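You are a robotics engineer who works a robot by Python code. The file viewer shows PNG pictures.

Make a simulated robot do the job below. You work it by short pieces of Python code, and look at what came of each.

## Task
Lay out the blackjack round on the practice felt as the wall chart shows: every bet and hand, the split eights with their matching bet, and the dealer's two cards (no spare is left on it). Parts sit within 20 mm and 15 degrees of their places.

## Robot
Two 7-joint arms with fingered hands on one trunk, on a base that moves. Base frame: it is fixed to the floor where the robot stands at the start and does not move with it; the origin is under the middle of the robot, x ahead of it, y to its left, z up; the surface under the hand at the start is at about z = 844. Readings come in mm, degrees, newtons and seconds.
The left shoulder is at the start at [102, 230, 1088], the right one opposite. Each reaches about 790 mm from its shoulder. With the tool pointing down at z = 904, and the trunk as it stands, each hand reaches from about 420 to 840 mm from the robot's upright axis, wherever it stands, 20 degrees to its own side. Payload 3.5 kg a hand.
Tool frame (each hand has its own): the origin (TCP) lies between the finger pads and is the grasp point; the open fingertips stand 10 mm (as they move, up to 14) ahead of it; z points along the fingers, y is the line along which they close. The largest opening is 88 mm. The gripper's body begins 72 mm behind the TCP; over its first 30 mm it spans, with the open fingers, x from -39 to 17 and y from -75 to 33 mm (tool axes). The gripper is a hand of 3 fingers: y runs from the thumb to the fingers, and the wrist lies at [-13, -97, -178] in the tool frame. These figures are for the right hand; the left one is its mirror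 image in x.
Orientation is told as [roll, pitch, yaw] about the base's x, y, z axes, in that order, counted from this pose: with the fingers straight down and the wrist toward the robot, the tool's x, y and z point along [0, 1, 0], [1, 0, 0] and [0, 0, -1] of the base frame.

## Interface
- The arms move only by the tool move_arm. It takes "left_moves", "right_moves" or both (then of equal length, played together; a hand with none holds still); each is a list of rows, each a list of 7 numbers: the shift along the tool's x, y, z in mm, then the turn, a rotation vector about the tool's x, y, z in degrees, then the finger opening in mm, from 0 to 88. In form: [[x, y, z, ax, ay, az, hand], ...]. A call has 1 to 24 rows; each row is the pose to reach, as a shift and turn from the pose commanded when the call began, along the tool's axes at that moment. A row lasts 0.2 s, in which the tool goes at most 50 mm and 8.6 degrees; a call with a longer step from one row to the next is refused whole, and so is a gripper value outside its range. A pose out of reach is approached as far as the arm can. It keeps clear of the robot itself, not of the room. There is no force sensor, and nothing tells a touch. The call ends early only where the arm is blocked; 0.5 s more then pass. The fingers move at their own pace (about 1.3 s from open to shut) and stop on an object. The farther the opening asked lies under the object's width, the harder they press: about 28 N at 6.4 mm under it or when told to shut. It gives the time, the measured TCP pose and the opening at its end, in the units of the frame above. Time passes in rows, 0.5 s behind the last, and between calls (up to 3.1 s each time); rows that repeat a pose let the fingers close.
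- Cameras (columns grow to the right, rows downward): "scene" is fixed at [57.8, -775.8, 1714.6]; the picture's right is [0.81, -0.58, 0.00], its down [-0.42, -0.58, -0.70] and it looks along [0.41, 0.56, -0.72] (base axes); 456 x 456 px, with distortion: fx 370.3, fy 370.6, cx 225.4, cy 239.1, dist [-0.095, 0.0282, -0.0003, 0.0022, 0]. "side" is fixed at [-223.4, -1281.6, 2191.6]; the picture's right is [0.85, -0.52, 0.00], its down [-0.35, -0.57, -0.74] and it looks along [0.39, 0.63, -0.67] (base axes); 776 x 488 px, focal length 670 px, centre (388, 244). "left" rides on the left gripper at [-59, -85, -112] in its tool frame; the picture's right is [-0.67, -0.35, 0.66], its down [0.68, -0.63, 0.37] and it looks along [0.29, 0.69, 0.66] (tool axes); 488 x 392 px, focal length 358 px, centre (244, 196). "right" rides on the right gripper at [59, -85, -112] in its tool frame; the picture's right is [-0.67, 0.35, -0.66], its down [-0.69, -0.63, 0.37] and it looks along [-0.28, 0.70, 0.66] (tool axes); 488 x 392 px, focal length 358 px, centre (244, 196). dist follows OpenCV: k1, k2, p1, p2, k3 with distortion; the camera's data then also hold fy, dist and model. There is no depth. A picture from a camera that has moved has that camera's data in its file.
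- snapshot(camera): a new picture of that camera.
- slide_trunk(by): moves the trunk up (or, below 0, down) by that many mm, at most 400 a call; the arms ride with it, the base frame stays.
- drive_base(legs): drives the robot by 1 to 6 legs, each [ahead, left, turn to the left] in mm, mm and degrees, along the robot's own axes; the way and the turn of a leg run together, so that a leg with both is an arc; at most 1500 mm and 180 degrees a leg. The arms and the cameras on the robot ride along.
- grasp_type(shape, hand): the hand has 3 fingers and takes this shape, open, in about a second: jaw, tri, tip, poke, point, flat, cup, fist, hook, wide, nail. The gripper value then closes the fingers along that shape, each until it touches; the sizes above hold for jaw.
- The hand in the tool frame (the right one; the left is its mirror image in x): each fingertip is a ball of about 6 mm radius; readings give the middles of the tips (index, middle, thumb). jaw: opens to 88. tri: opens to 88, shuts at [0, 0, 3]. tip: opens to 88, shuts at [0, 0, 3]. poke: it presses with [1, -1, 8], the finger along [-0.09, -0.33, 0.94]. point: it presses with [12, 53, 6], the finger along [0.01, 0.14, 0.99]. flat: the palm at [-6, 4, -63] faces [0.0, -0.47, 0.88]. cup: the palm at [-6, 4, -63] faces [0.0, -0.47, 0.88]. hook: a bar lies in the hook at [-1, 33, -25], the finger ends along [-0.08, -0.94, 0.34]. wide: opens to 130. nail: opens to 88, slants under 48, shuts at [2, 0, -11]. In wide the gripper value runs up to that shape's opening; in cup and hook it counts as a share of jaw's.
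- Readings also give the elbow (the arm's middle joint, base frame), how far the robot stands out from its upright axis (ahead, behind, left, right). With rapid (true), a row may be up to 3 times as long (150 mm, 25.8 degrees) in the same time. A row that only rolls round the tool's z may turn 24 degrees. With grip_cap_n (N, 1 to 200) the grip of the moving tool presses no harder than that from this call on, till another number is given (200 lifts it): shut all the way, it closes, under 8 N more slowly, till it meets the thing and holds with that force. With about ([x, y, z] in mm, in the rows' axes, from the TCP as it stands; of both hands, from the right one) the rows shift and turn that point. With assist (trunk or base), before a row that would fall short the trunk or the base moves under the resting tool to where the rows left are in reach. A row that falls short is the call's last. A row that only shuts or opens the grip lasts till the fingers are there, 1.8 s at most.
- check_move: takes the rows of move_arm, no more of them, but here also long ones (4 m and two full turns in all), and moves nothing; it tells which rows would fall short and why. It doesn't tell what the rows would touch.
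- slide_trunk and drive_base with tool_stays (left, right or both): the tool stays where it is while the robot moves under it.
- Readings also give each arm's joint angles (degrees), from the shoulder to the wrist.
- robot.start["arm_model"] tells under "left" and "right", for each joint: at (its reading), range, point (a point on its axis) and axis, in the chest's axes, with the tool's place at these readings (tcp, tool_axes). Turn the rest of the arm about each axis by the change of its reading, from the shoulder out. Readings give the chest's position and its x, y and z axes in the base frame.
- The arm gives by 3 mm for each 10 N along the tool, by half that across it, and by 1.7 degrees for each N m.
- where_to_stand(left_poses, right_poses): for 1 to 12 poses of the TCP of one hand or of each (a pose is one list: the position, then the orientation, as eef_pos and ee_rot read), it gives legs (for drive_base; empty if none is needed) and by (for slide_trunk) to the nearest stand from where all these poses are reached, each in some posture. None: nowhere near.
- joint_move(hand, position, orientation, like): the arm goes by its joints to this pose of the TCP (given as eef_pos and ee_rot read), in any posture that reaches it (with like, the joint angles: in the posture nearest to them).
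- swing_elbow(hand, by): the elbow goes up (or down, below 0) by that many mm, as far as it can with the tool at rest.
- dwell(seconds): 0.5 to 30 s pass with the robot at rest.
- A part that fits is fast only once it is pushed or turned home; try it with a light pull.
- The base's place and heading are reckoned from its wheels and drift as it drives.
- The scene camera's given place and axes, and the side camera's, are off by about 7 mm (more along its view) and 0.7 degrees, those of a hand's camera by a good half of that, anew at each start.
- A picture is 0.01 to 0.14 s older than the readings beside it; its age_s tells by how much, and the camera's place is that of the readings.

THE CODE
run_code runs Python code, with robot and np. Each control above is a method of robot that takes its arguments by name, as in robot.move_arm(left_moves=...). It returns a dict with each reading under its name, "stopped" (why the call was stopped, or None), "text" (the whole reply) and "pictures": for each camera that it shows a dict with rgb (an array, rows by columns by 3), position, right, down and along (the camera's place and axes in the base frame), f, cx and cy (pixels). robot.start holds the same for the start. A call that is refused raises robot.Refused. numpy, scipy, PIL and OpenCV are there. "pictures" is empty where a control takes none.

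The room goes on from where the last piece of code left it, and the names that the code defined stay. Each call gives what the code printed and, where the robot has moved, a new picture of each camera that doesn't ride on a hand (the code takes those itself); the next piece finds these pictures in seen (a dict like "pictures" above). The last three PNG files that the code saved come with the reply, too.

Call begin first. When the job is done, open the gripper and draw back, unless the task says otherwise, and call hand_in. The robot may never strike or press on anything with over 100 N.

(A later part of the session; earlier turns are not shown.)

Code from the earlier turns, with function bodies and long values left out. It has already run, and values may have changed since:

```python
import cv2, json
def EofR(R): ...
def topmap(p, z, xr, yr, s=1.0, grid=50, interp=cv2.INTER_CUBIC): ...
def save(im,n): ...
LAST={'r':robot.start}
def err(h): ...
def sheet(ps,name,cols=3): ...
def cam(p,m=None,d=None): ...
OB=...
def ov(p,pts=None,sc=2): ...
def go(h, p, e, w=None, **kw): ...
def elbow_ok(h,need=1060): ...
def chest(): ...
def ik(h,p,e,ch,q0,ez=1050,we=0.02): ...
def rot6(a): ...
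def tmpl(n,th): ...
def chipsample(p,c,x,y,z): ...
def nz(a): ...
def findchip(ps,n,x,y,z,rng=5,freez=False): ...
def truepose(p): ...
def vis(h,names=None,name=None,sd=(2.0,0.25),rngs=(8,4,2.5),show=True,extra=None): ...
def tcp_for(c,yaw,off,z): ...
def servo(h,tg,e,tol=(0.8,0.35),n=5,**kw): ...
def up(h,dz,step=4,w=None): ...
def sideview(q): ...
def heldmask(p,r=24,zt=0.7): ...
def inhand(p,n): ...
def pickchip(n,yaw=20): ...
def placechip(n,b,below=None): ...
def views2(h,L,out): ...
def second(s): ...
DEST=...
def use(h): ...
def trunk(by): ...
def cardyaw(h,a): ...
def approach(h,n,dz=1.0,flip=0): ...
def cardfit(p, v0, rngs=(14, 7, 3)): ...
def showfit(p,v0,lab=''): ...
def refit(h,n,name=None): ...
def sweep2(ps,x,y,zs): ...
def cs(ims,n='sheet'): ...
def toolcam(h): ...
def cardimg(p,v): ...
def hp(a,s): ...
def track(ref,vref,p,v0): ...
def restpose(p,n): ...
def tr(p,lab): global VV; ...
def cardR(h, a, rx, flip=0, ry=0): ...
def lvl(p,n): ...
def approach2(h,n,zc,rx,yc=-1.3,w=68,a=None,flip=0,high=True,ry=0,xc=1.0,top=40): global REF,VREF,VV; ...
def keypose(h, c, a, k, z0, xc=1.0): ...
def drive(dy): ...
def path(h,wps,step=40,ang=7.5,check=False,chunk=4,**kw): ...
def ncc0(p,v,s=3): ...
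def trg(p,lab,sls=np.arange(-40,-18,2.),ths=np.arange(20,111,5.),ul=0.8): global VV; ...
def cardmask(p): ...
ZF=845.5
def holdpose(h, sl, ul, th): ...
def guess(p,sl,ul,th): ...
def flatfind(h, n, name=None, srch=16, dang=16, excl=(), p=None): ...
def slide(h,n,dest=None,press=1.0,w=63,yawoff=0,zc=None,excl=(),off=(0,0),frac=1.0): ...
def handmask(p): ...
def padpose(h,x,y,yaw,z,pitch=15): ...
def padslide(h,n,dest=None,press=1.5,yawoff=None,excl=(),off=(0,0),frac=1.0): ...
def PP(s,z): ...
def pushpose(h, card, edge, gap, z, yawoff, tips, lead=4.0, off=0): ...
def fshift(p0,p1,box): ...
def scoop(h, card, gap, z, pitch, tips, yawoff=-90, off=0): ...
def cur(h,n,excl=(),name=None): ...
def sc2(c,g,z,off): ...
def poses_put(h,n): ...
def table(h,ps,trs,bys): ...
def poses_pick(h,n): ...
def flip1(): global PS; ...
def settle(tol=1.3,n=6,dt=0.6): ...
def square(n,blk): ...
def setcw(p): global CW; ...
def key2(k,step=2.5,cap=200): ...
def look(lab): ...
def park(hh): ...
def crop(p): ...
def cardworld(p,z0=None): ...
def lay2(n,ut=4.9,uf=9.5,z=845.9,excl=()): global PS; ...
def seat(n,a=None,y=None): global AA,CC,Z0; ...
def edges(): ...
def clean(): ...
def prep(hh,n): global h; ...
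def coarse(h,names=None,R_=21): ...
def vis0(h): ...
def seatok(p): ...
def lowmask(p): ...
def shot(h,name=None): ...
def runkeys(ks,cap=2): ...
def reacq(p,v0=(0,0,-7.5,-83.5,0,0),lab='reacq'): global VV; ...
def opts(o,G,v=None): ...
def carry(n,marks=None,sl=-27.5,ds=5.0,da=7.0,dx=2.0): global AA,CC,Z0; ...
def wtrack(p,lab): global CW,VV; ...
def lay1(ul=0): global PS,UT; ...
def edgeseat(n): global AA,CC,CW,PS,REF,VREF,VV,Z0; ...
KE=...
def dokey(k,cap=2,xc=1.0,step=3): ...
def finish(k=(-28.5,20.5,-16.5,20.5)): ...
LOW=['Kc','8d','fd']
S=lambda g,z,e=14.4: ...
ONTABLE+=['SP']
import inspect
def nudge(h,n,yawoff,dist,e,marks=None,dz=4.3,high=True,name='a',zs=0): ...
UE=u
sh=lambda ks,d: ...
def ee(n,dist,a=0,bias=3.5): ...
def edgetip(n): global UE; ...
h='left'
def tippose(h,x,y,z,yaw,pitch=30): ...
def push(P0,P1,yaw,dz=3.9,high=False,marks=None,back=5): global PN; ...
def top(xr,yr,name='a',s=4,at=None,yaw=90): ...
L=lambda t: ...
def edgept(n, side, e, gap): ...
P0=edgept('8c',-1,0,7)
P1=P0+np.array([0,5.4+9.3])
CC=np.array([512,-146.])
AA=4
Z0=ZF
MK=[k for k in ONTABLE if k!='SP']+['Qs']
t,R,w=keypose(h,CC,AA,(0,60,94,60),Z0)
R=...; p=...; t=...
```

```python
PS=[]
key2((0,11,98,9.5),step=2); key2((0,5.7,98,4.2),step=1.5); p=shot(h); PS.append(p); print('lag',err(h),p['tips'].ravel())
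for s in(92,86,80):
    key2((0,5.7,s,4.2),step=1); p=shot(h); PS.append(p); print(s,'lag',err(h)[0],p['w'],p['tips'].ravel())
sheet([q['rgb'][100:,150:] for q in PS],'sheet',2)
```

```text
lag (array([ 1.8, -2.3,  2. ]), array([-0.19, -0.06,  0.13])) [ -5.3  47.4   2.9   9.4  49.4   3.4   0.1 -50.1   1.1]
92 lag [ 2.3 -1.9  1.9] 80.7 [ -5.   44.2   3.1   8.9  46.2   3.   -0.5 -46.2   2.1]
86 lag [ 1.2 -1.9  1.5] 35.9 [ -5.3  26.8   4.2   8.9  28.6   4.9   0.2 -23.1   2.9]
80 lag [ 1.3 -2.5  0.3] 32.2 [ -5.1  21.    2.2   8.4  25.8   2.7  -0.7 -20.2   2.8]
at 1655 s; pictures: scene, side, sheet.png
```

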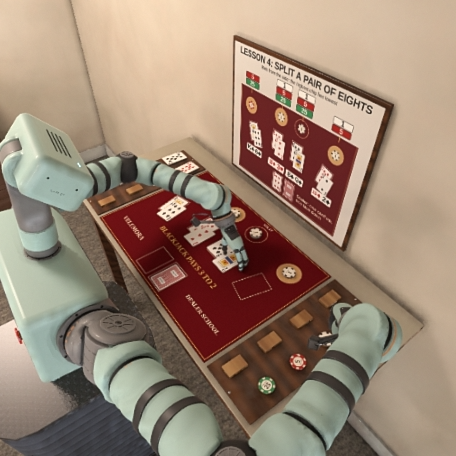

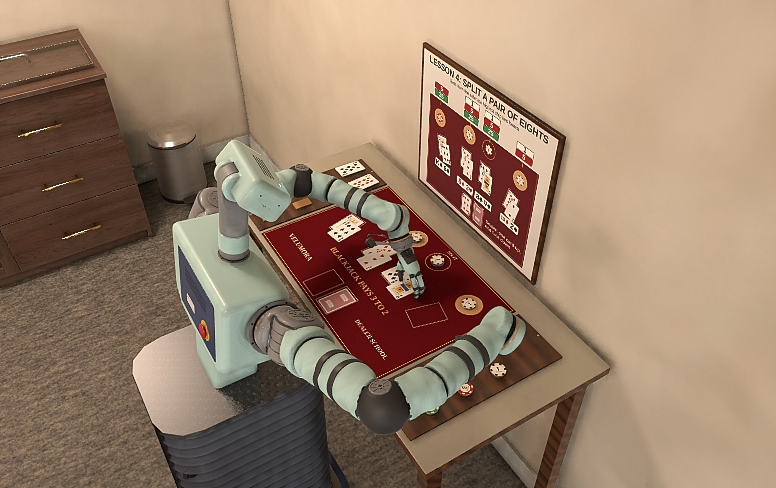

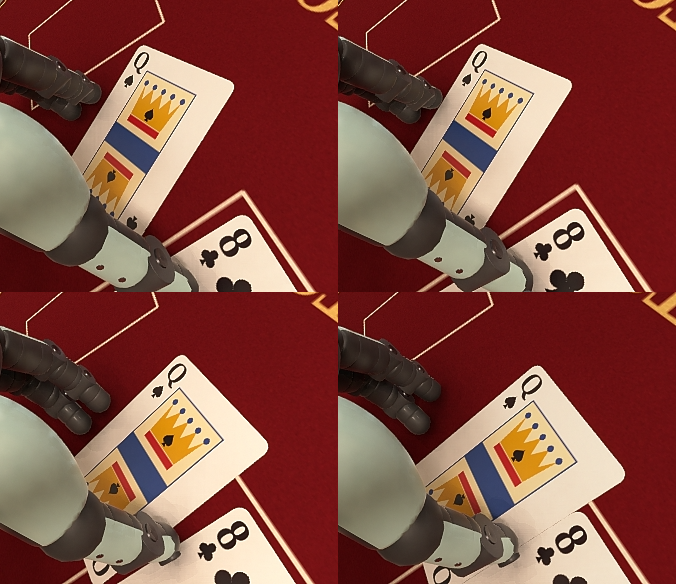

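```python
up(h,10,5); up(h,60,20,w=30)
MK=[k for k in ONTABLE if k!='SP']
p=top((430,610),(-280,-80),at=(575,-150),yaw=85); save(cv2.resize(np.vstack([q['rgb'] for q in PS[2:]]),None,fx=1.5,fy=1.5),'b')
```

```text
vis [ 575.41 -150.36  938.78] [ -0.19  30.1  -85.27] read [ 580.3 -143.9  940. ] n 44 med 0.07 sd [0.3  0.31 0.41] w 29.2
at 1659 s; pictures: scene, side, a.png, b.png
```

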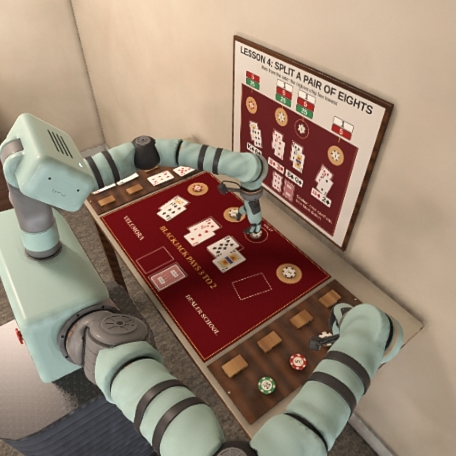

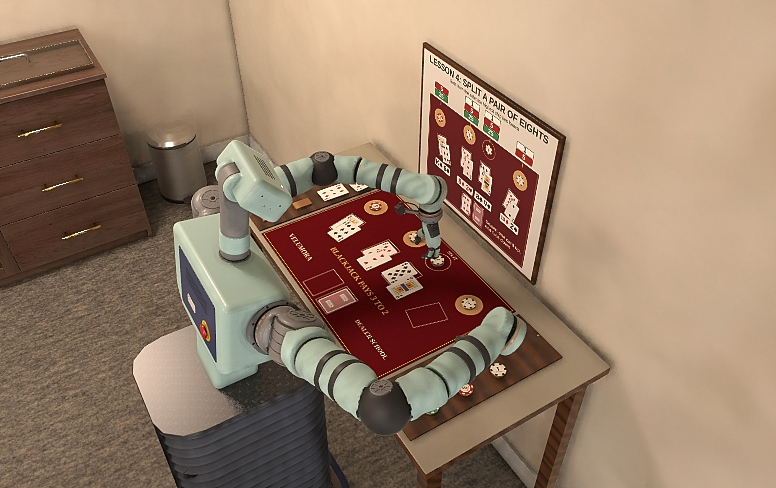

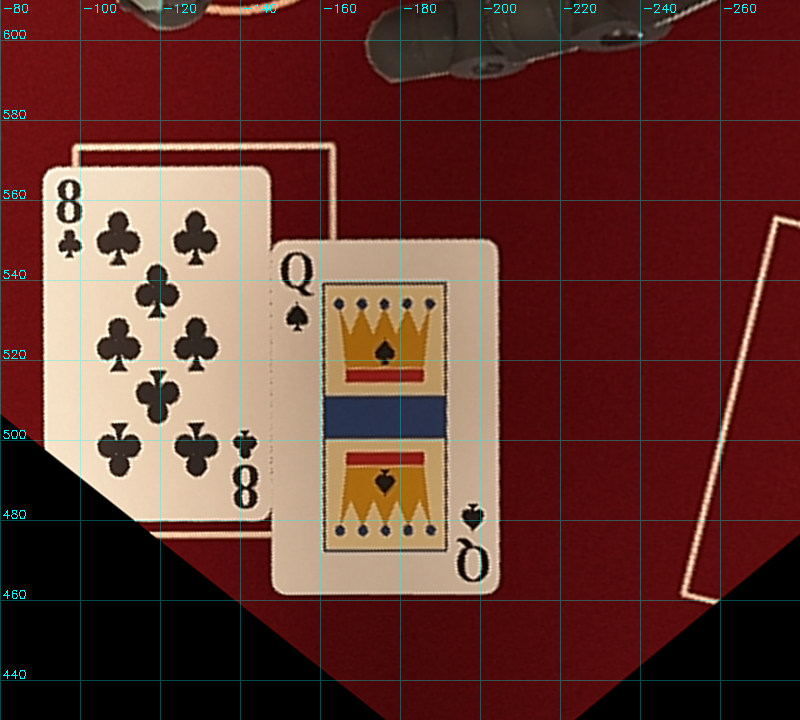

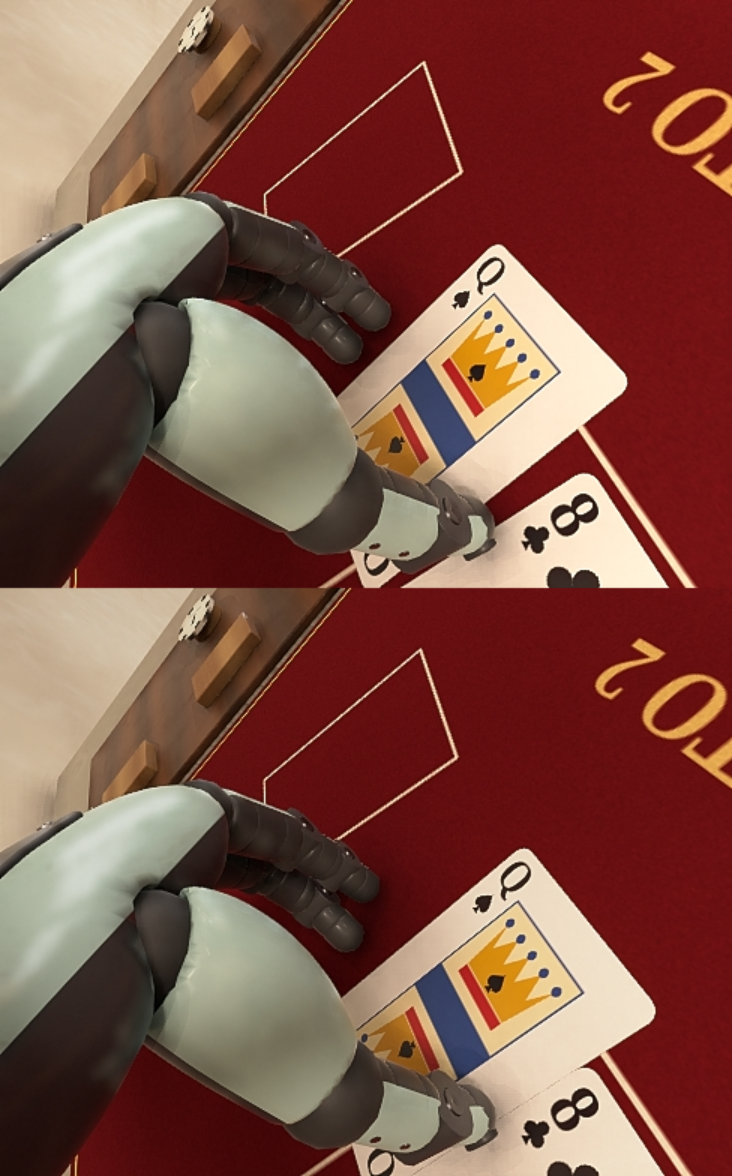

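```python
OB['8c']['v']=np.array([524,-119.3,0,845.9]); OB['Qs']['v']=np.array([505.8,-176.3,0,845.9])
CC=np.array([511,-135.]); AA=0; Z0=ZF
t,R,w=keypose(h,CC,AA,(0,60,79,60),Z0); go(h,t,R,w,step=20,grip_cap_n=200); elbow_ok(h,1075); vis(h,MK,rngs=(6,3))
for u,st_ in((30,15),(16,8),(11,3)):
    t,R,_=keypose(h,CC,AA,(0,u,79,u-.6),Z0); go(h,t,R,step=st_); p=vis(h,MK,rngs=(4,2.5))
print('lag',err(h),p['w'],p['tips'].ravel()); PS=[p]
def glide(s,ut,uf,step=1,sp=79):
    t,R,_=keypose(h,CC,AA,(s,ut,s+sp,uf),Z0); go(h,t,R,step=step); p=shot(h); PS.append(p); print(s,'lag',err(h),p['w'],p['tips'].ravel())
glide(0,4.3,3.7,1.5); glide(-6,4.3,3.7); glide(-12,4.3,3.7)
sheet([q['rgb'][100:,150:] for q in PS],'sheet',2)
```

```text
vis [ 510.11 -175.52  907.08] [ 7.000e-02  7.000e-02 -8.995e+01] read [ 513.4 -168.   908.2] n 27 med 0.06 sd [0.5  0.74 1.17] w 67.6
vis [ 510.38 -174.3   878.38] [-1.000e-02  2.400e-01 -8.991e+01] read [ 514.4 -166.1  879.4] n 22 med 0.08 sd [0.45 0.93 1.11] w 67.6
vis [ 508.63 -175.97  863.84] [ -0.36   0.71 -90.04] read [ 513.9 -166.6  864.4] n 24 med 0.52 sd [0.43 1.04 1.07] w 67.6
vis [ 510.32 -175.32  858.62] [ -0.44   0.68 -89.99] read [ 515.  -166.6  858.8] n 24 med 0.58 sd [0.43 1.07 1.06] w 67.6
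lag (array([ 1.4, -1.4, -1.1]), array([-0.02,  0.5 , -0.13])) 67.6 [ -4.8  38.9   2.3   9.7  38.8   2.7  -0.5 -40.2   3.6]
0 lag (array([ 1.7, -1.9,  0.9]), array([-0.27,  0.24, -0.02])) 67.5 [ -4.8  38.9   2.3   9.6  40.1   2.5  -0.5 -40.2   3.6]
-6 lag (array([ 2.2, -2. ,  0.5]), array([-0.27,  0.24, -0.12])) 67.4 [ -4.8  38.9   2.3   9.9  39.2   2.9  -0.5 -40.2   3.6]
-12 lag (array([ 0.4, -0.9, -0.3]), array([-0.37,  0.24, -0.12])) 67.4 [ -4.8  38.9   2.3   9.1  38.6   3.2  -0.5 -40.2   3.6]
at 1667 s; pictures: scene, side, sheet.png
```

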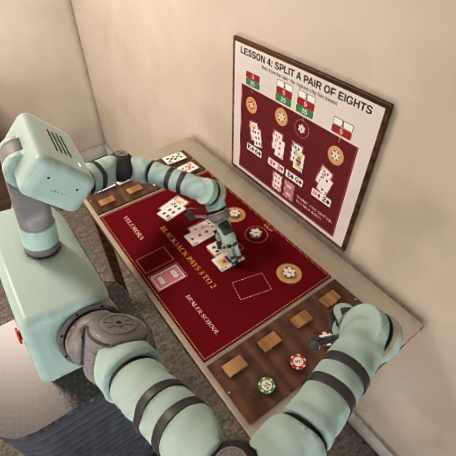

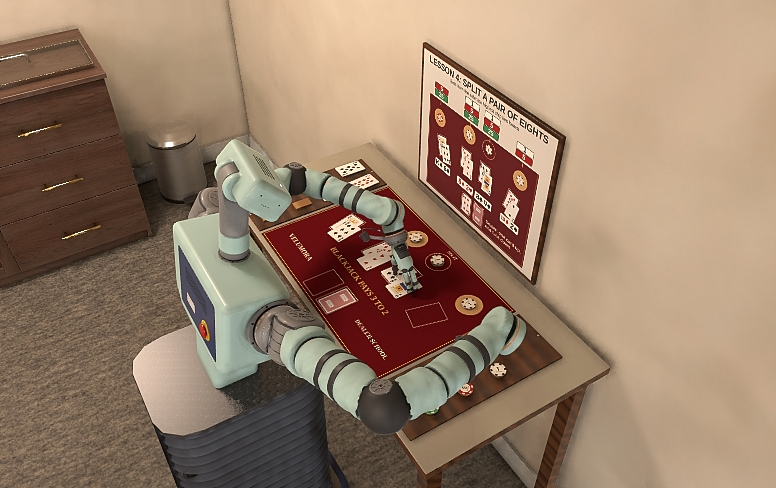

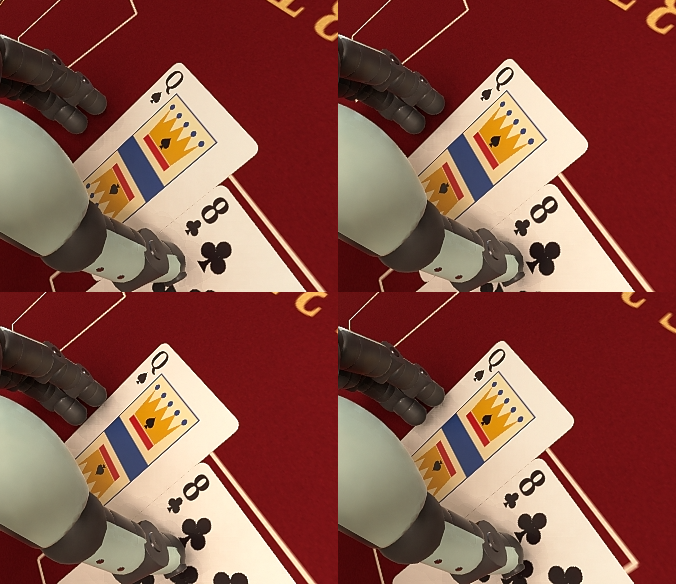

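```python
th0=PS[-1]['tips'][2].copy(); PS=[PS[-1]]
for ut in(3.6,2.9,2.2,1.5,0.8):
    glide(-12,ut,3.7)
    if np.abs(PS[-1]['tips'][2]-th0).max()>0.05: print('thumb touches at',ut); break
sheet([q['rgb'][100:,150:] for q in (PS[0],PS[-1])],'sheet',2)
```

```text
-12 lag (array([ 0.4, -1.2, -0.3]), array([ 0.13,  0.24, -0.11])) 67.0 [ -4.8  38.9   2.3   9.   38.2   2.9  -0.5 -40.2   3.6]
-12 lag (array([ 0.4, -0.8,  0.2]), array([ 0.04,  0.04, -0.1 ])) 67.6 [ -4.8  38.9   2.3  10.   38.9   2.9  -0.3 -40.8   2.4]
thumb touches at 2.9
at 1668 s; pictures: scene, side, sheet.png
```

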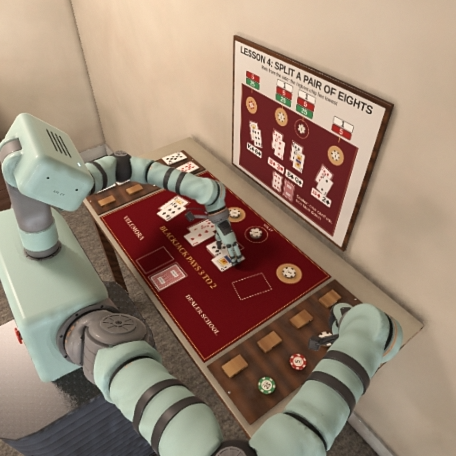

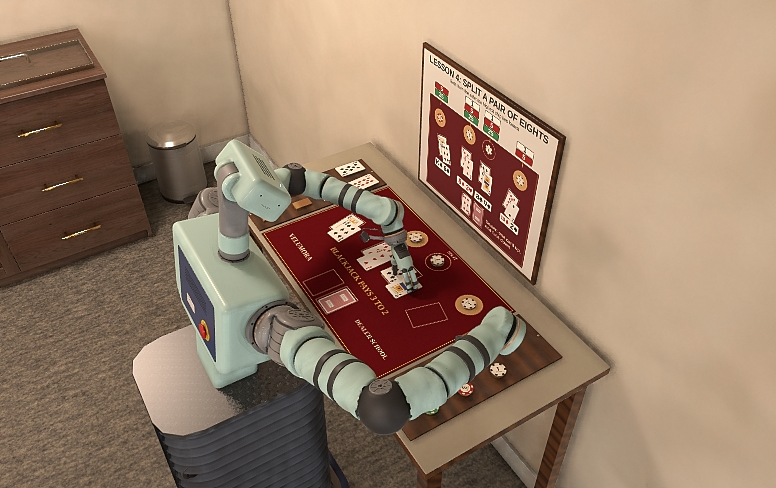

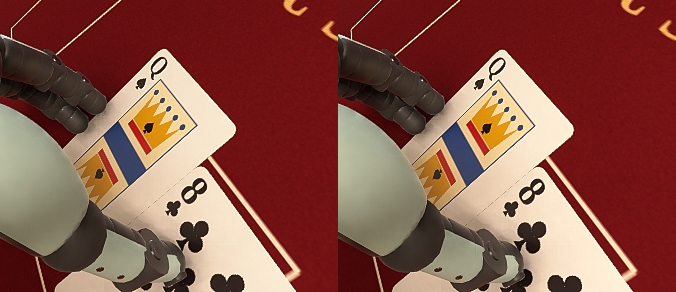

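```python
PS=[]
glide(-12,1.8,3.2); glide(-14.5,1.8,3.2); glide(-17,1.8,3.2)
sheet([cv2.resize(q['rgb'][130:,200:],None,fx=2,fy=2,interpolation=cv2.INTER_CUBIC) for q in PS],'sheet',3)
```

```text
-12 lag (array([ 0.4, -1.5,  0.9]), array([ 0.28, -0.06, -0.09])) 67.5 [ -4.8  38.9   2.3   9.9  39.8   3.    0.3 -41.9   2. ]
-14.5 lag (array([ 0.8, -2.6,  2.5]), array([ 0.38, -0.06, -0.09])) 67.5 [ -4.8  38.9   2.3  10.2  39.4   2.5   0.3 -39.5   3.2]
-17 lag (array([ 2.3, -2. ,  2.4]), array([0.48, 0.04, 0.  ])) 67.1 [ -4.8  38.9   2.3   9.9  39.1   3.2   0.3 -39.5   3.2]
at 1671 s; pictures: scene, side, sheet.png
```

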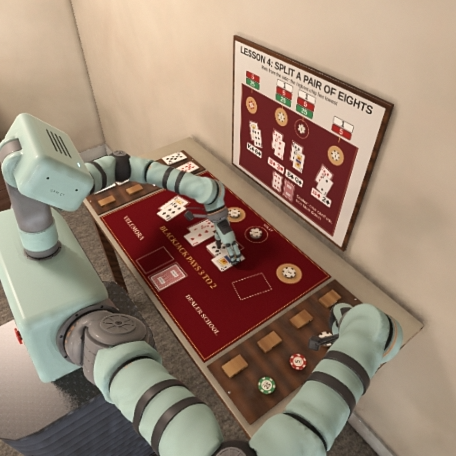

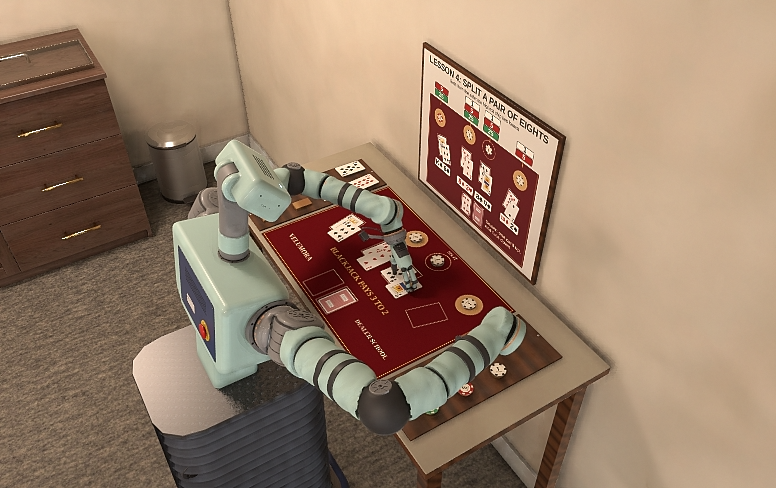

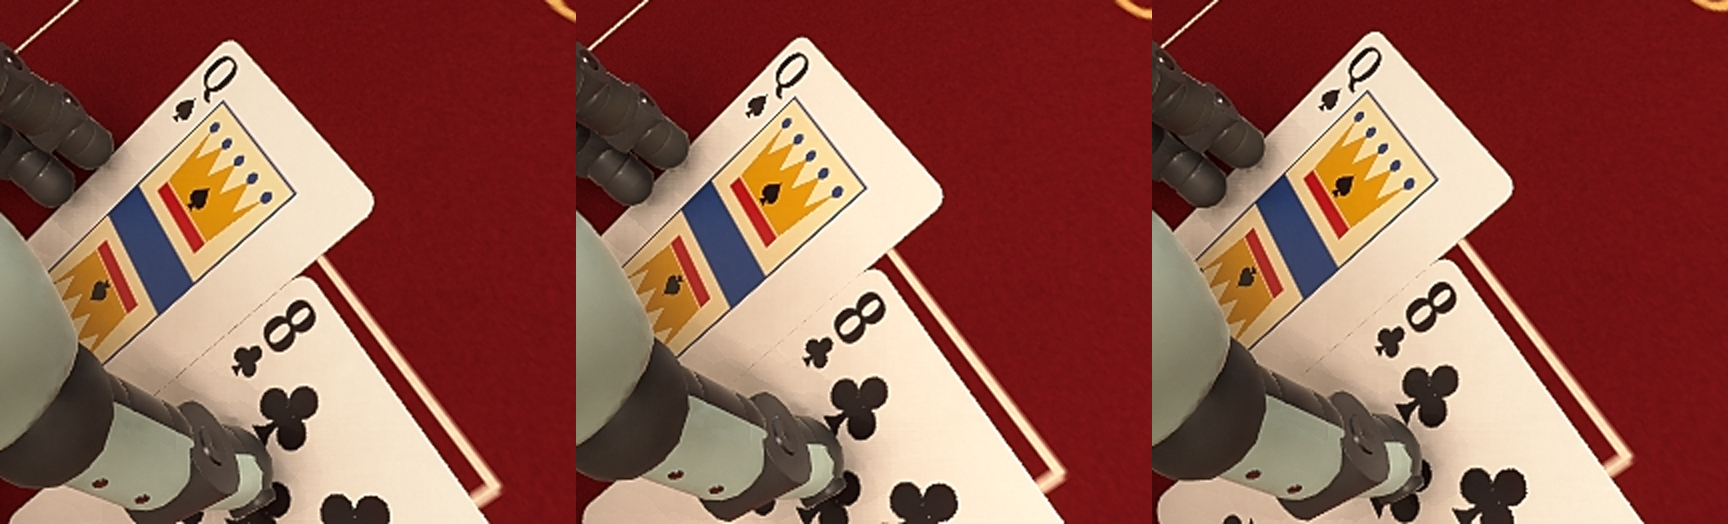

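```python
up(h,10,4); up(h,60,20,w=30)
p=top((430,610),(-260,-40),at=(575,-150),yaw=85); P10=p
go(h,[470,120,990],[0,20,-85],step=40); go(h,[440,250,950],[0,25,-85],step=30); elbow_ok(h,1075)
p=vis0(h); save(topmap(cam(p)|{'rgb':p['rgb']},846,(270,470),(130,330),4,20),'b'); save(ov(p),'c'); print(LAST['r']['left_elbow'])
```

```text
vis [ 575.42 -147.99  939.84] [  0.48  29.48 -84.65] read [ 578.8 -140.4  938.8] n 42 med 0.09 sd [0.32 0.32 0.44] w 31.0
coarse 2261 -1.0 [ 0. -3.  3.] vis [445.11 250.78 952.3 ] [  0.3   25.21 -85.13] read [443.1 257.2 950.6] n 29 med 0.11 sd [0.44 0.55 1.38] w 31.0
[171.4, 328.0, 1201.5]
at 1681 s; pictures: scene, side, a.png, b.png, c.png
```

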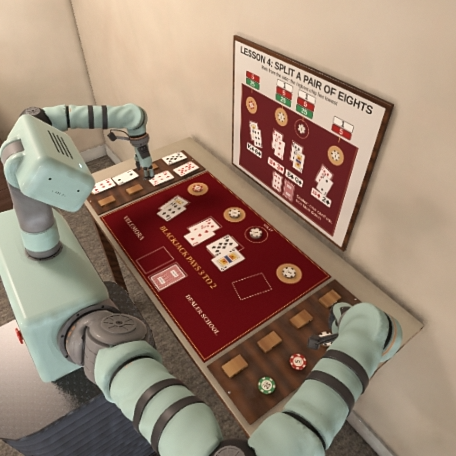

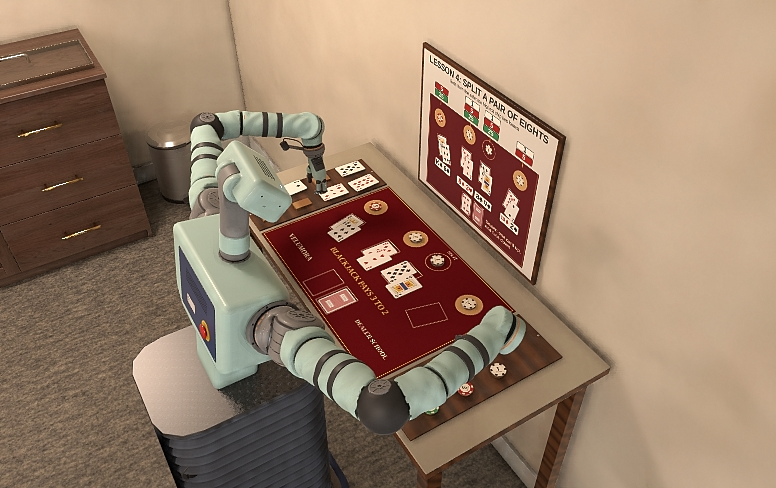

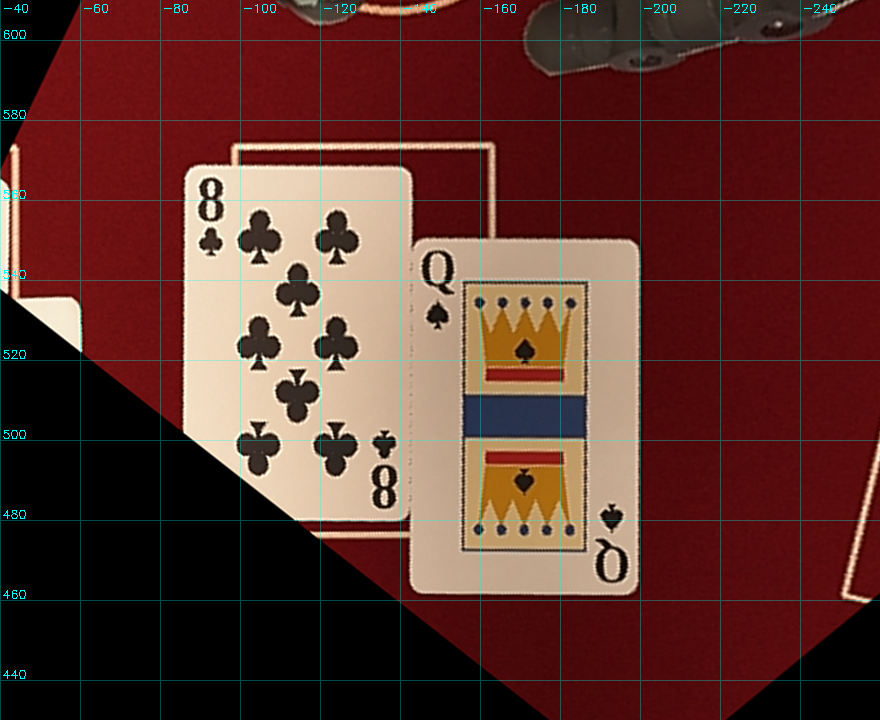

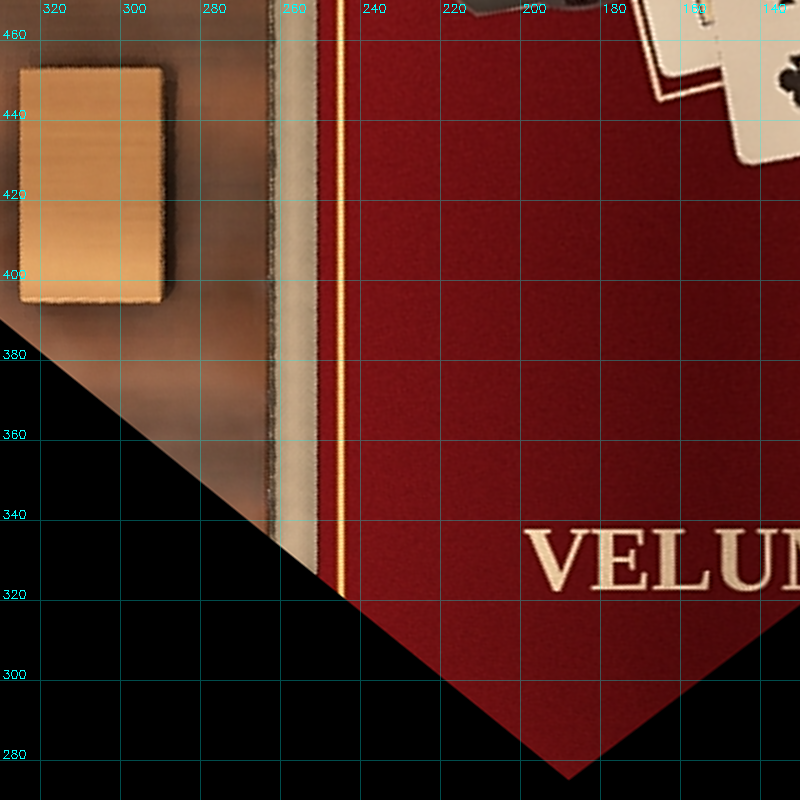

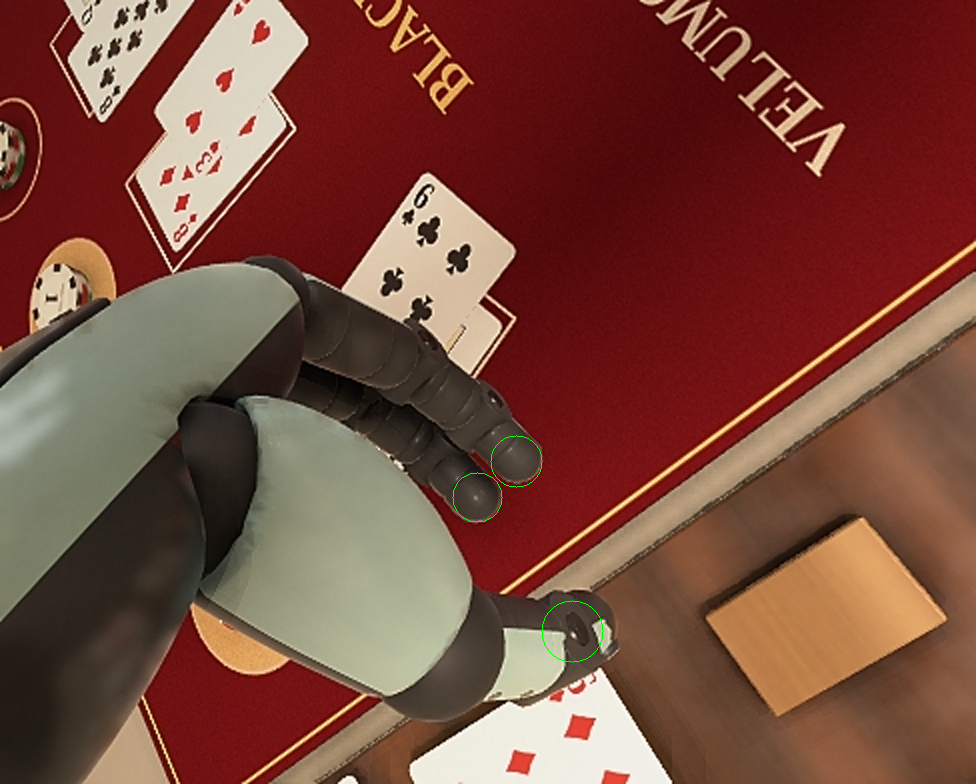

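```python
park('left')
h='right'; use(h)
OB['8c']['v']=np.array([524,-114.3,0,845.9]); OB['Qs']['v']=np.array([505.8,-171.2,0,845.9])
ONTABLE.remove('SP')
go(h,[520,-330,1000],[0,15,70],30,step=40,grip_cap_n=200)
go(h,*tippose(h,515,-78,75,90),step=35); elbow_ok(h,1075); p=vis0(h)
P0=edgept('8c',1,-8,8); P1=P0+np.array([0,-6.4-16.3]); print(P0,P1)
push(P0,P1,90,dz=3.8,back=3)
p=top((430,610),(-260,-60),at=(580,-190))
```

```text
parked [ 471.5  207.2 1040.5] [126.3, 331.7, 1227.3]
coarse 2590 -1.0 [-6.  -7.5  0.5] vis [522.64 -93.83 934.24] [-0.25 30.22 90.2 ] read [527.  -85.5 934.1] n 30 med 0.14 sd [0.35 0.24 0.97] w 31.4
[516.  -77.7] [ 516.  -100.4]
dz 0.45 dz 0.90 lag [0.8 1.3 0.4] lag [1.1 1.6 1.5] [ 4.9 20.8  2.2 -9.3 21.2  3. ]
vis [ 578.05 -191.3   938.87] [-0.   30.16 89.95] read [ 584.7 -183.7  940.1] n 20 med 0.06 sd [0.35 0.31 0.35] w 31.5
at 1700 s; pictures: scene, side, a.png
```

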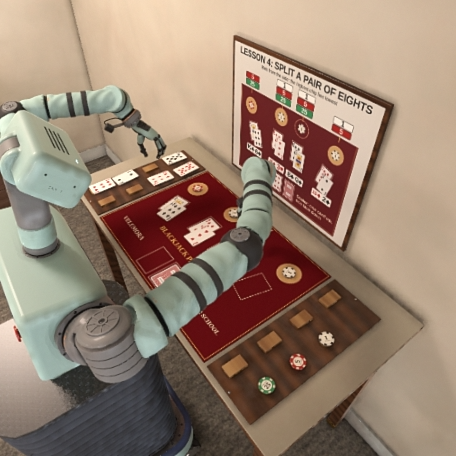

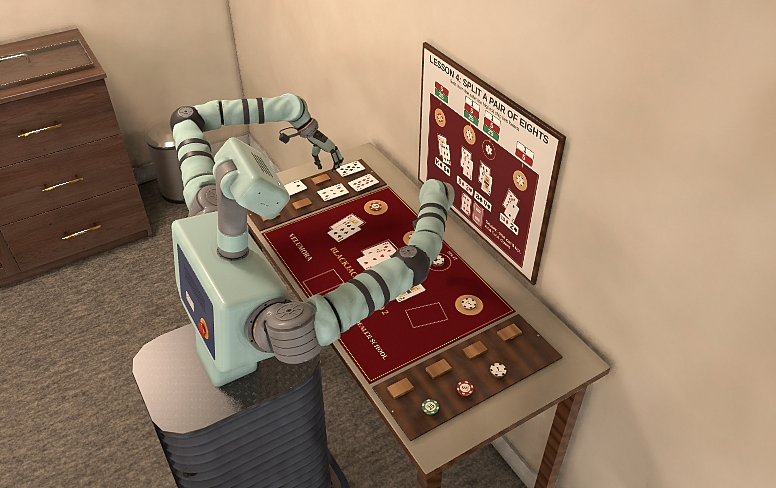

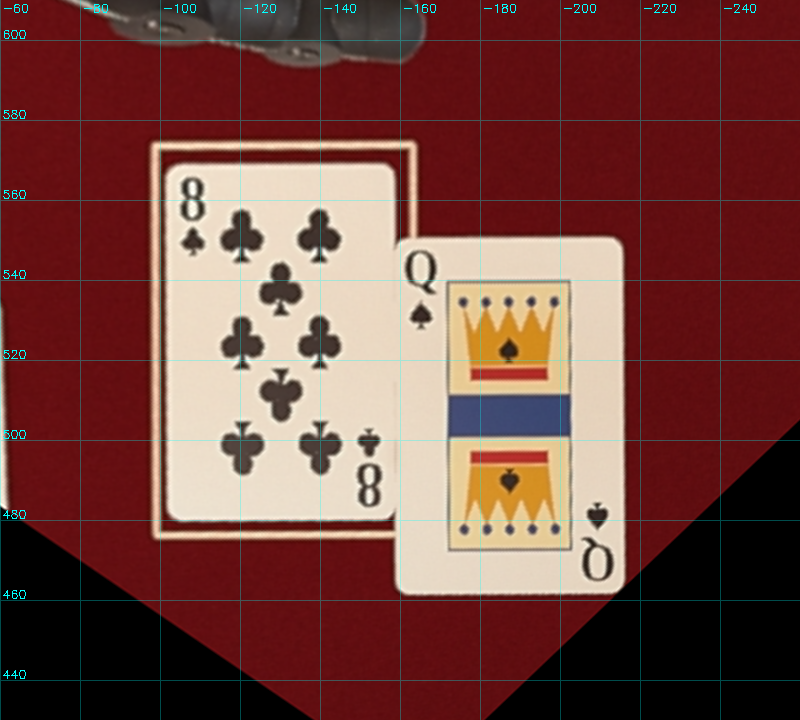

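```python
OB['8c']['v']=np.array([524.6,-130.2,.2,845.9]); OB['Qs']['v']=np.array([506.2,-187.4,.2,845.9]); LOW.append('8c')
P0=edgept('Qs',1,-35,7); P1=P0+np.array([0,-5.4-20]); print(P0,P1)
push(P0,P1,90,dz=3.7,back=3,high=True)
p=top((430,610),(-260,-60),at=(570,-200))
```

```text
[ 471.07594604 -151.92238969] [ 471.07594604 -177.32238969]
dz 0.57 dz 0.73 dz 0.31 lag [1.8 1.  0.1] lag [ 1.7  1.9 -0.1] [ 5.1 20.7  4.1 -9.3 21.2  3. ]
vis [ 569.35 -200.09  939.91] [-3.000e-02  2.993e+01  9.038e+01] read [ 576.1 -192.5  939. ] n 24 med 0.05 sd [0.34 0.27 0.36] w 30.7
at 1713 s; pictures: scene, side, a.png
```

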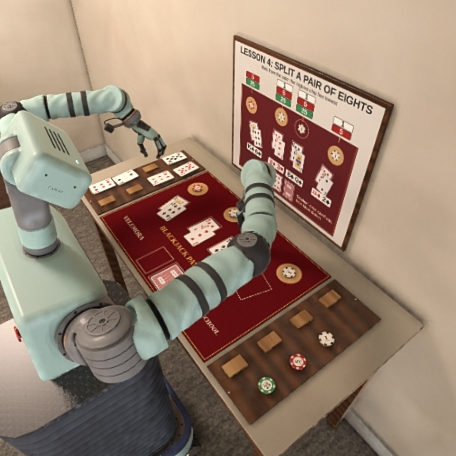

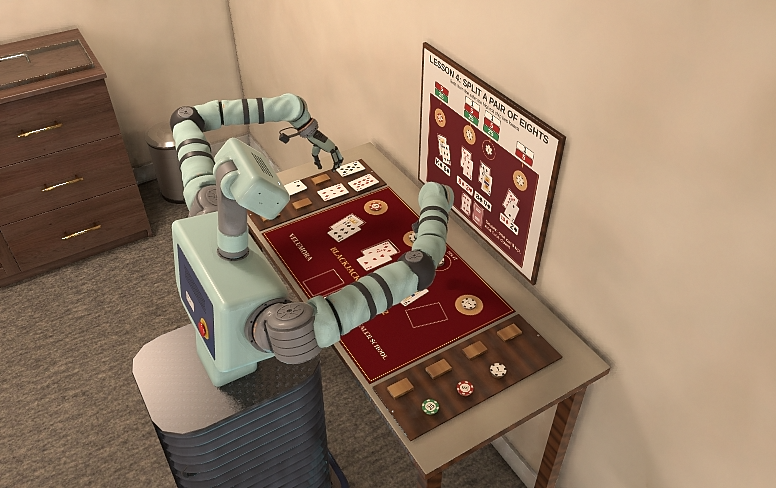

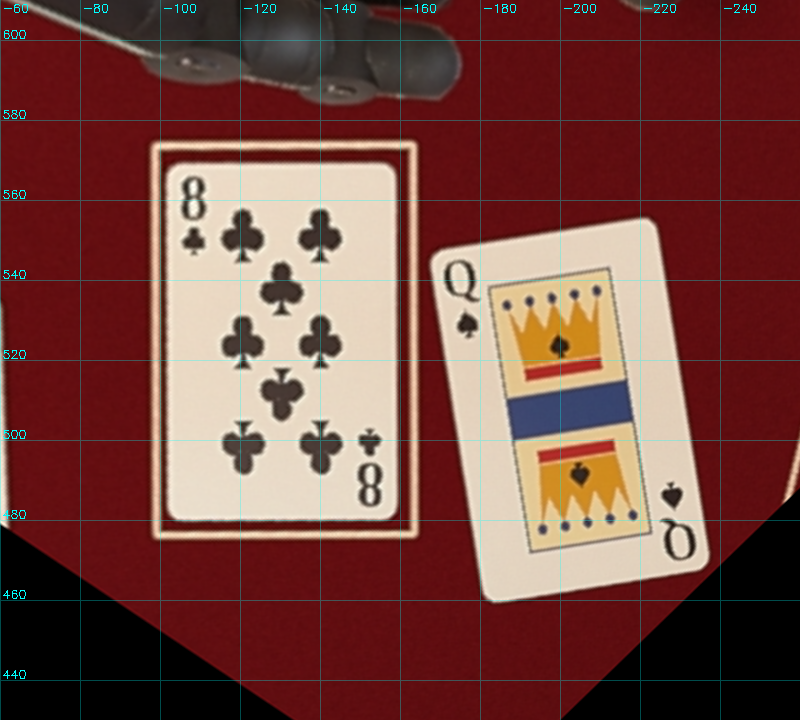

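```python
OB['Qs']['v']=np.array([507.5,-202.3,8.8,845.9]); flatfind(h,'Qs',None,srch=3,dang=4,p=p)
def toedge(n,yt,a=0.3,first=True):
    sg=-1 if h=='right' else 1
    for i in range(6):
        rem=(yt-OB[n]['v'][1])*sg
        if rem<1.5: break
        d=rem-0.8 if rem<22 else min(48,rem-13); y0=OB[n]['v'][1]
        e_=float(np.clip(np.radians(a-OB[n]['v'][2])*2700/d+sg*3.5,-25,25)); print('push',round(d,1),round(e_,1))
        nudge(h,n,-90*sg,d,e_,high=False,gap=6 if first and i==0 else 10)
        if abs((OB[n]['v'][1]-y0)*sg-d)>5: print('unexpected'); return False
    return True
toedge('Qs',-392.5)
```

```text
Qs at [ 507.6 -202.3    9.1  845.9] error [ 11.2 -52.7   8.9] pts 23 med 0.08
push 48 -12.1
dz 0.29 dz 1.50 lag [ 4.3  0.3 -0.5] lag [ 1.9  1.  -0.6] [ 5.1 19.4  4.3 -9.3 21.2  3. ]
Qs at [ 511.8 -249.3    3.   845.9] error [ 15.4 -99.7   2.8] pts 21 med 0.09
push 48 -6.2
dz -1.17 dz 0.02 lag [2.  0.8 0.2] lag [ 1.7  1.3 -0.2] [ 5.4 20.9  2.8 -9.3 21.2  3. ]
Qs at [ 5.121e+02 -2.970e+02 -8.000e-01  8.459e+02] error [  15.8 -147.3   -1. ] pts 19 med 0.04
push 48 -2.4
dz 0.53 dz -0.47 lag [ 2.5 -0.7 -1. ] lag [ 2.4  0.3 -1.2] [ 5.4 20.9  2.8 -9.3 21.2  3. ]
Qs at [ 512.1 -346.7    1.   845.9] error [  15.8 -197.1    0.8] pts 19 med 0.08
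push 32.8 -4.5
dz 0.69 dz 1.36 lag [3.3 1.  0.3] lag [2.4 2.3 1.6] [ 5.3 20.7  2.8 -9.  21.1  4.3]
Qs at [ 5.117e+02 -3.786e+02 -4.000e-01  8.459e+02] error [  15.4 -229.    -0.6] pts 19 med 0.08
push 13.1 -0.8
dz 1.01 dz 0.24 lag [ 3.  -0.   0.1] lag [2.4 1.5 0. ] [ 5.2 20.9  2.9 -9.  20.7  2.4]
Qs at [ 5.122e+02 -3.922e+02  6.000e-01  8.459e+02] error [  15.8 -242.6    0.4] pts 18 med 0.14
at 1772 s; pictures: scene, side, a.png
```

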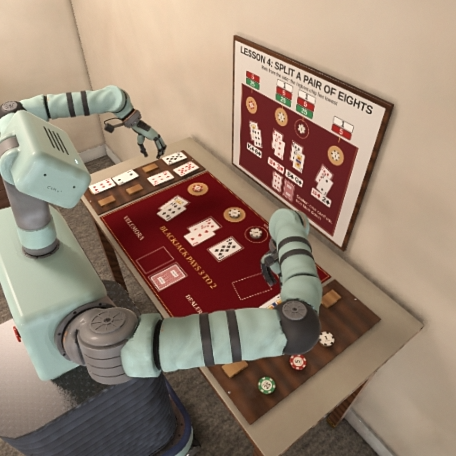

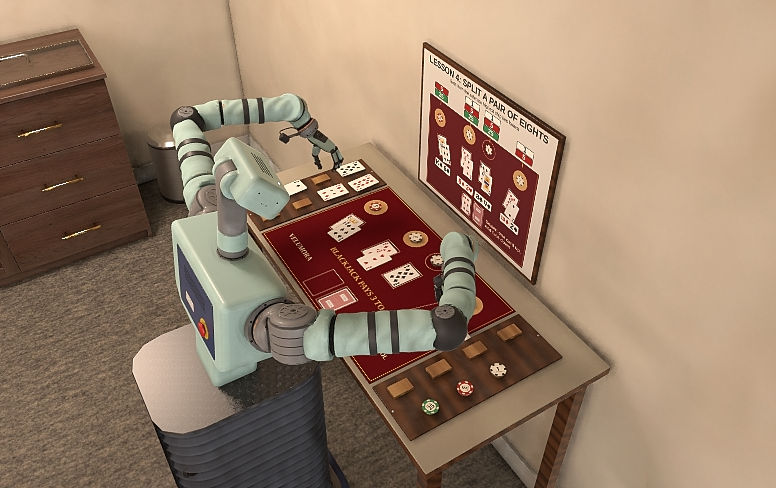

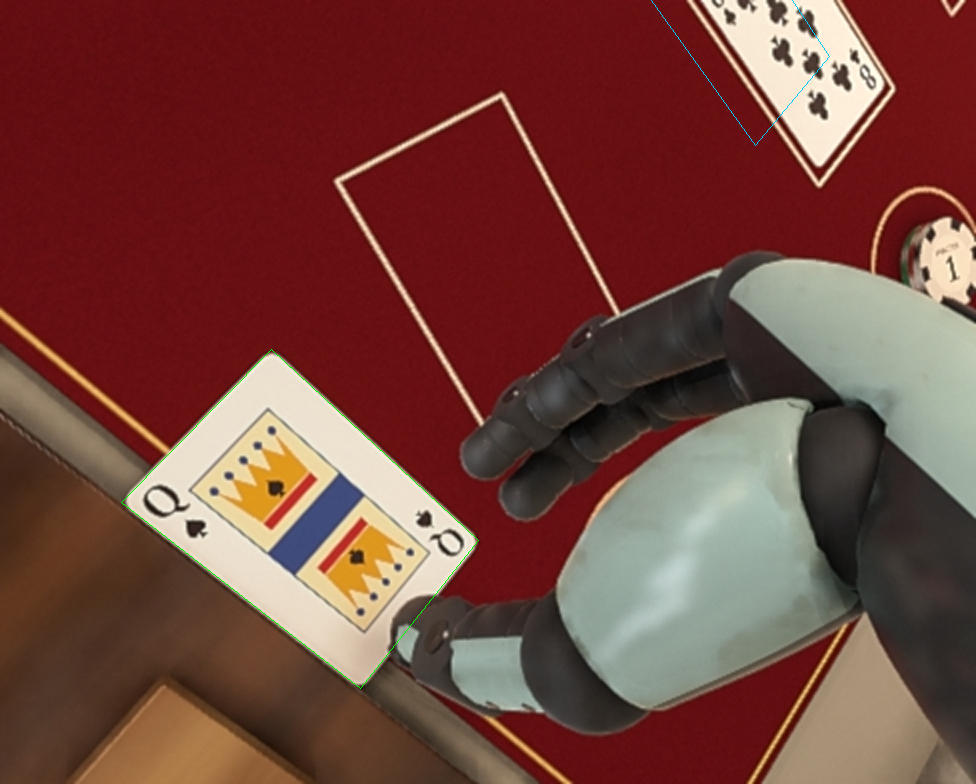

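```python
edgetip('Qs')
if edges()[1]>13.5:
    PS=[]; d=UE-4.3-(.4 if edges()[1]<17 else 0)
    ok=runkeys([(k[0],k[1]+d,k[2],k[3]+d/2) for k in KE[:6]]); print(ok)
    if ok: ok=runkeys(sh(KE[6:],d)) and finish((-29.5,17+d,-17.5,17+d)); print(ok)
    sheet([crop(q) for q in PS],'sheet',5)
DEST['tmp']=(378,200,0)
print('put R'); table('right',poses_put('right','tmp'),(60,90,120),(50,100,150,200,250))
ps=[]
for k in((-23,8,39,9),KE[0],KE[5],KE[-1]):
    t,R,w=keypose('left',np.array([378,234.]),0,k,ZF); ps.append((t,EofR(R)))
ps.append((tippose('left',378,165,4,-90)[0],[0,30,-90]))
print('edge L'); table('left',ps,(60,90,120),(-50,0,50,100,150,200))
```

```text
vis [ 510.7  -383.24  878.69] [-7.00e-02  1.10e-01  9.09e+01] read [ 519.  -375.5  877.2] n 31 med 0.08 sd [0.14 0.16 0.44] w 48.4
vis [ 510.91 -384.05  861.37] [-6.000e-02  1.900e-01  9.049e+01] read [ 519.8 -376.5  859.8] n 31 med 0.07 sd [0.1  0.21 0.41] w 48.4
vis [ 511.08 -384.28  859.12] [-2.000e-02  1.500e-01  9.049e+01] read [ 519.9 -376.3  858.2] n 29 med 0.07 sd [0.1  0.22 0.43] w 48.4
[-1.01 -7.92 13.24 -0.15  0.02 -0.11] [-1.   -7.97 13.21 -0.03  0.23 -0.15]
lag [ 2.5 -0.3 -1.4] [300.1, -631.5, 1093.6]
8.5 ncc 1.0 w 48.4 / 50.0  low [-28.7   0.8] high [28.5  0.5] tilt -0.3 along -0.1 yaw 0.3 th [-23.3   9.4] f [39.5  8.8] [37.9  9.5]
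7.5 ncc 1.0 w 48.4 / 50.0  low [-29.    0.8] high [28.2  0.5] tilt -0.3 along 0.0 yaw 0.3 th [-23.3   8.4] f [39.5  8.8] [37.9  9.5]
6.6 ncc 1.0 w 48.4 / 50.0  low [-29.4  -0. ] high [27.7  3.5] tilt 3.6 along -0.5 yaw 0.3 th [-23.3   7.5] f [39.5  8.8] [37.9  9.5]
5.8 ncc 0.99 w 48.4 / 50.0  low [-28.9  -1.3] high [27.1 10.6] tilt 12.0 along -0.1 yaw 0.2 th [-23.3   6.7] f [39.5  8.8] [37.8  9.4]
5.0 ncc 0.99 w 48.4 / 50.0  low [-28.8  -2.7] high [26.1 13.1] tilt 16.1 along -0.4 yaw 0.2 th [-22.9   5.9] f [39.8  8.8] [38.2  9.4]
5.0 (np.float64(-2.7256542939589963), np.float64(16.08861926753708))
lag [ 2.6 -0.4 -1.3] (-22.6, 4.6, 36, 8.65) ncc 0.98 w 47.1 / 46.7  low [-28.2  -3.2] high [25.5 16.3] tilt 20.0 along -0.5 yaw 0.1 th [-23.1   5.2] f [37.6  9.4] [37.8  7.2]
lag [ 1.9 -0.7 -1.2] (-22.6, 4.6, 32.6, 8.65) ncc 0.98 w 44.2 / 43.3  low [-28.7  -3.4] high [26.  13.2] tilt 16.9 along -0.6 yaw 0.1 th [-22.6   4.8] f [33.4  8.5] [33.8  7.3]
lag [ 3.6  0.2 -2.2] (-22.6, 4.7, 29.3, 8.65) ncc 0.98 w 40.1 / 40.1  low [-28.4  -3.6] high [25.2 16.4] tilt 20.5 along -0.0 yaw 0.1 th [-21.7   5.1] f [29.9  8.3] [29.9  6.9]
lag [ 3.4 -0.3 -1.4] (-25, 8.3, 26.9, 9.15) ncc 0.95 w 39.7 / 40.1  low [-30.1  -3.3] high [23.9 15.6] tilt 19.2 along -0.5 yaw -0.0 th [-25.5   9.3] f [27.6  8.8] [27.5  7.4]
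lag [ 2.4 -0.9 -1. ] (-29.5, 9.700000000000001, 22.9, 12.65) ncc 0.94 w 39.7 / 40.1  low [-29.5  -3.3] high [21.1 23.3] tilt 27.8 along -0.5 yaw -0.1 th [-29.7  10.7] f [23.3 12.3] [23.3 10.9]
lag [ 3.2  0.5 -1.4] (-32, 9.700000000000001, 17.3, 15.15) ncc 0.93 w 39.7 / 40.1  low [-30.   -3.3] high [16.7 29.8] tilt 35.3 along -0.4 yaw -0.1 th [-33.7  10.5] f [19.1 15. ] [19.2 13.5]
True
lag [ 2.6 -1.4 -1.5] (-32, 9.700000000000001, 12.5, 15.8) ncc 0.9 w 32.5 / 32.9  low [-29.9  -3.4] high [11.  36.6] tilt 44.3 along -0.7 yaw -0.1 th [-32.6  11.3] f [12.5 15.2] [14.  15.9]
lag [ 2.9  0.1 -1.9] (-31.5, 10.0, 6.5, 17.3) ncc 0.89 w 25.9 / 26.7  low [-29.1  -3.9] high [ 4.  42.7] tilt 54.6 along -0.5 yaw -0.1 th [-31.5  11.1] f [ 5.3 16. ] [ 6.5 17.4]
lag [ 3.3  0.4 -1.2] (-31, 11.3, 1, 18.3) ncc 0.65 w 20.5 / 20.8  low [-27.6  -4.8] high [-13.6  50.6] tilt 75.6 along 1.1 yaw -14.2 th [-30.2  10.8] f [ 0.7 17. ] [ 3.3 18.1]
   re [  1.   -6.3  -7.6 -72.8 -18.6   9.9] 0.69
   re [ -0.7  -1.9  -5.2 -55.8  -9.9   4. ] 0.66
   re [ -0.7  -1.8  -5.1 -55.9  -9.6   3.9] 0.66
lag [ 1.4 -0.5 -1.5] (-31, 13.3, -5, 18.3) ncc 0.66 w 15.2 / 14.5  low [-27.2  -3.5] high [-23.9  53.5] tilt 85.8 along 1.7 yaw -19.0 th [-31.9  13.6] f [-4.4 18.6] [-4.4 17.9]
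   re [ -1.2   1.5  -3.5 -54.6  -0.1  -0.1] 0.85
  low [-29.2  -3.8] high [-5.4 48.2] tilt 65.5 along -0.2 yaw 0.6 th [-31.9  13.6] f [-4.4 18.6] [-4.4 17.9]
lag [ 2.9 -0.  -0.5] (-30.5, 15.3, -11, 18.3) ncc 0.63 w 8.8 / 7.7  low [-21.7  -3.2] high [-18.2  53.9] tilt 85.9 along -0.6 yaw -7.1 th [-31.6  15.3] f [-10.7  17.4] [-11.   18.2]
   re [ -1.5   1.6  -5.8 -77.8  -8.    3.4] 0.64
   re [  1.   -8.1  -9.1 -80.  -18.6  12.1] 0.64
   re [ -1.5   1.3  -6.1 -78.1  -8.2   3.5] 0.63
reacq [ -1.8  -1.8  -4.9 -85.8   1.7  -1.1] 0.96
True
put R
  tr 60     50:   0/q4  94-102/e1128 |   100:   0/q4 103-109/e1098 |   150:   0/q4 111-115/e1069 |   200:   0/q4 117-119/e1040 |   250:   0/q4 120-121/e1049 |
  tr 90     50:   0/q4  89- 96/e1105 |   100:   0/q4  98-104/e1112 |   150:   0/q4 106-109/e1088 |   200:   0/q4 111-113/e1065 |   250:   0/q4 114-116/e1064 |
  tr 120     50:   0/q4  83- 90/e1143 |   100:   0/q4  92- 97/e1099 |   150:   0/q4  99-102/e1076 |   200:   0/q4 104-106/e1075 |   250:   0/q4 108-110/e1083 |
edge L
  tr 60    -50:   0/q4 110-124/e1132 |     0:   0/q4 115-123/e1107 |    50:   0/q4 119-122/e1077 |   100:   0/q4 115-123/e1049 |   150:   0/q4 109-122/e1049 |   200:   0/q4 101-121/e1049 |
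  tr 90    -50:   0/q4 104-119/e1136 |     0:   0/q4 110-118/e1120 |    50:   0/q4 114-117/e1100 |   100:   0/q4 110-117/e1071 |   150:   0/q4 104-116/e1067 |   200:   0/q4  96-115/e1061 |
  tr 120    -50:   0/q4  98-113/e1145 |     0:   0/q4 104-112/e1128 |    50:   0/q4 107-110/e1116 |   100:   0/q4 104-111/e1104 |   150:   0/q4  98-110/e1087 |   200:   0/q4  91-109/e1078 |
at 1792 s; pictures: scene, side, sheet.png
```

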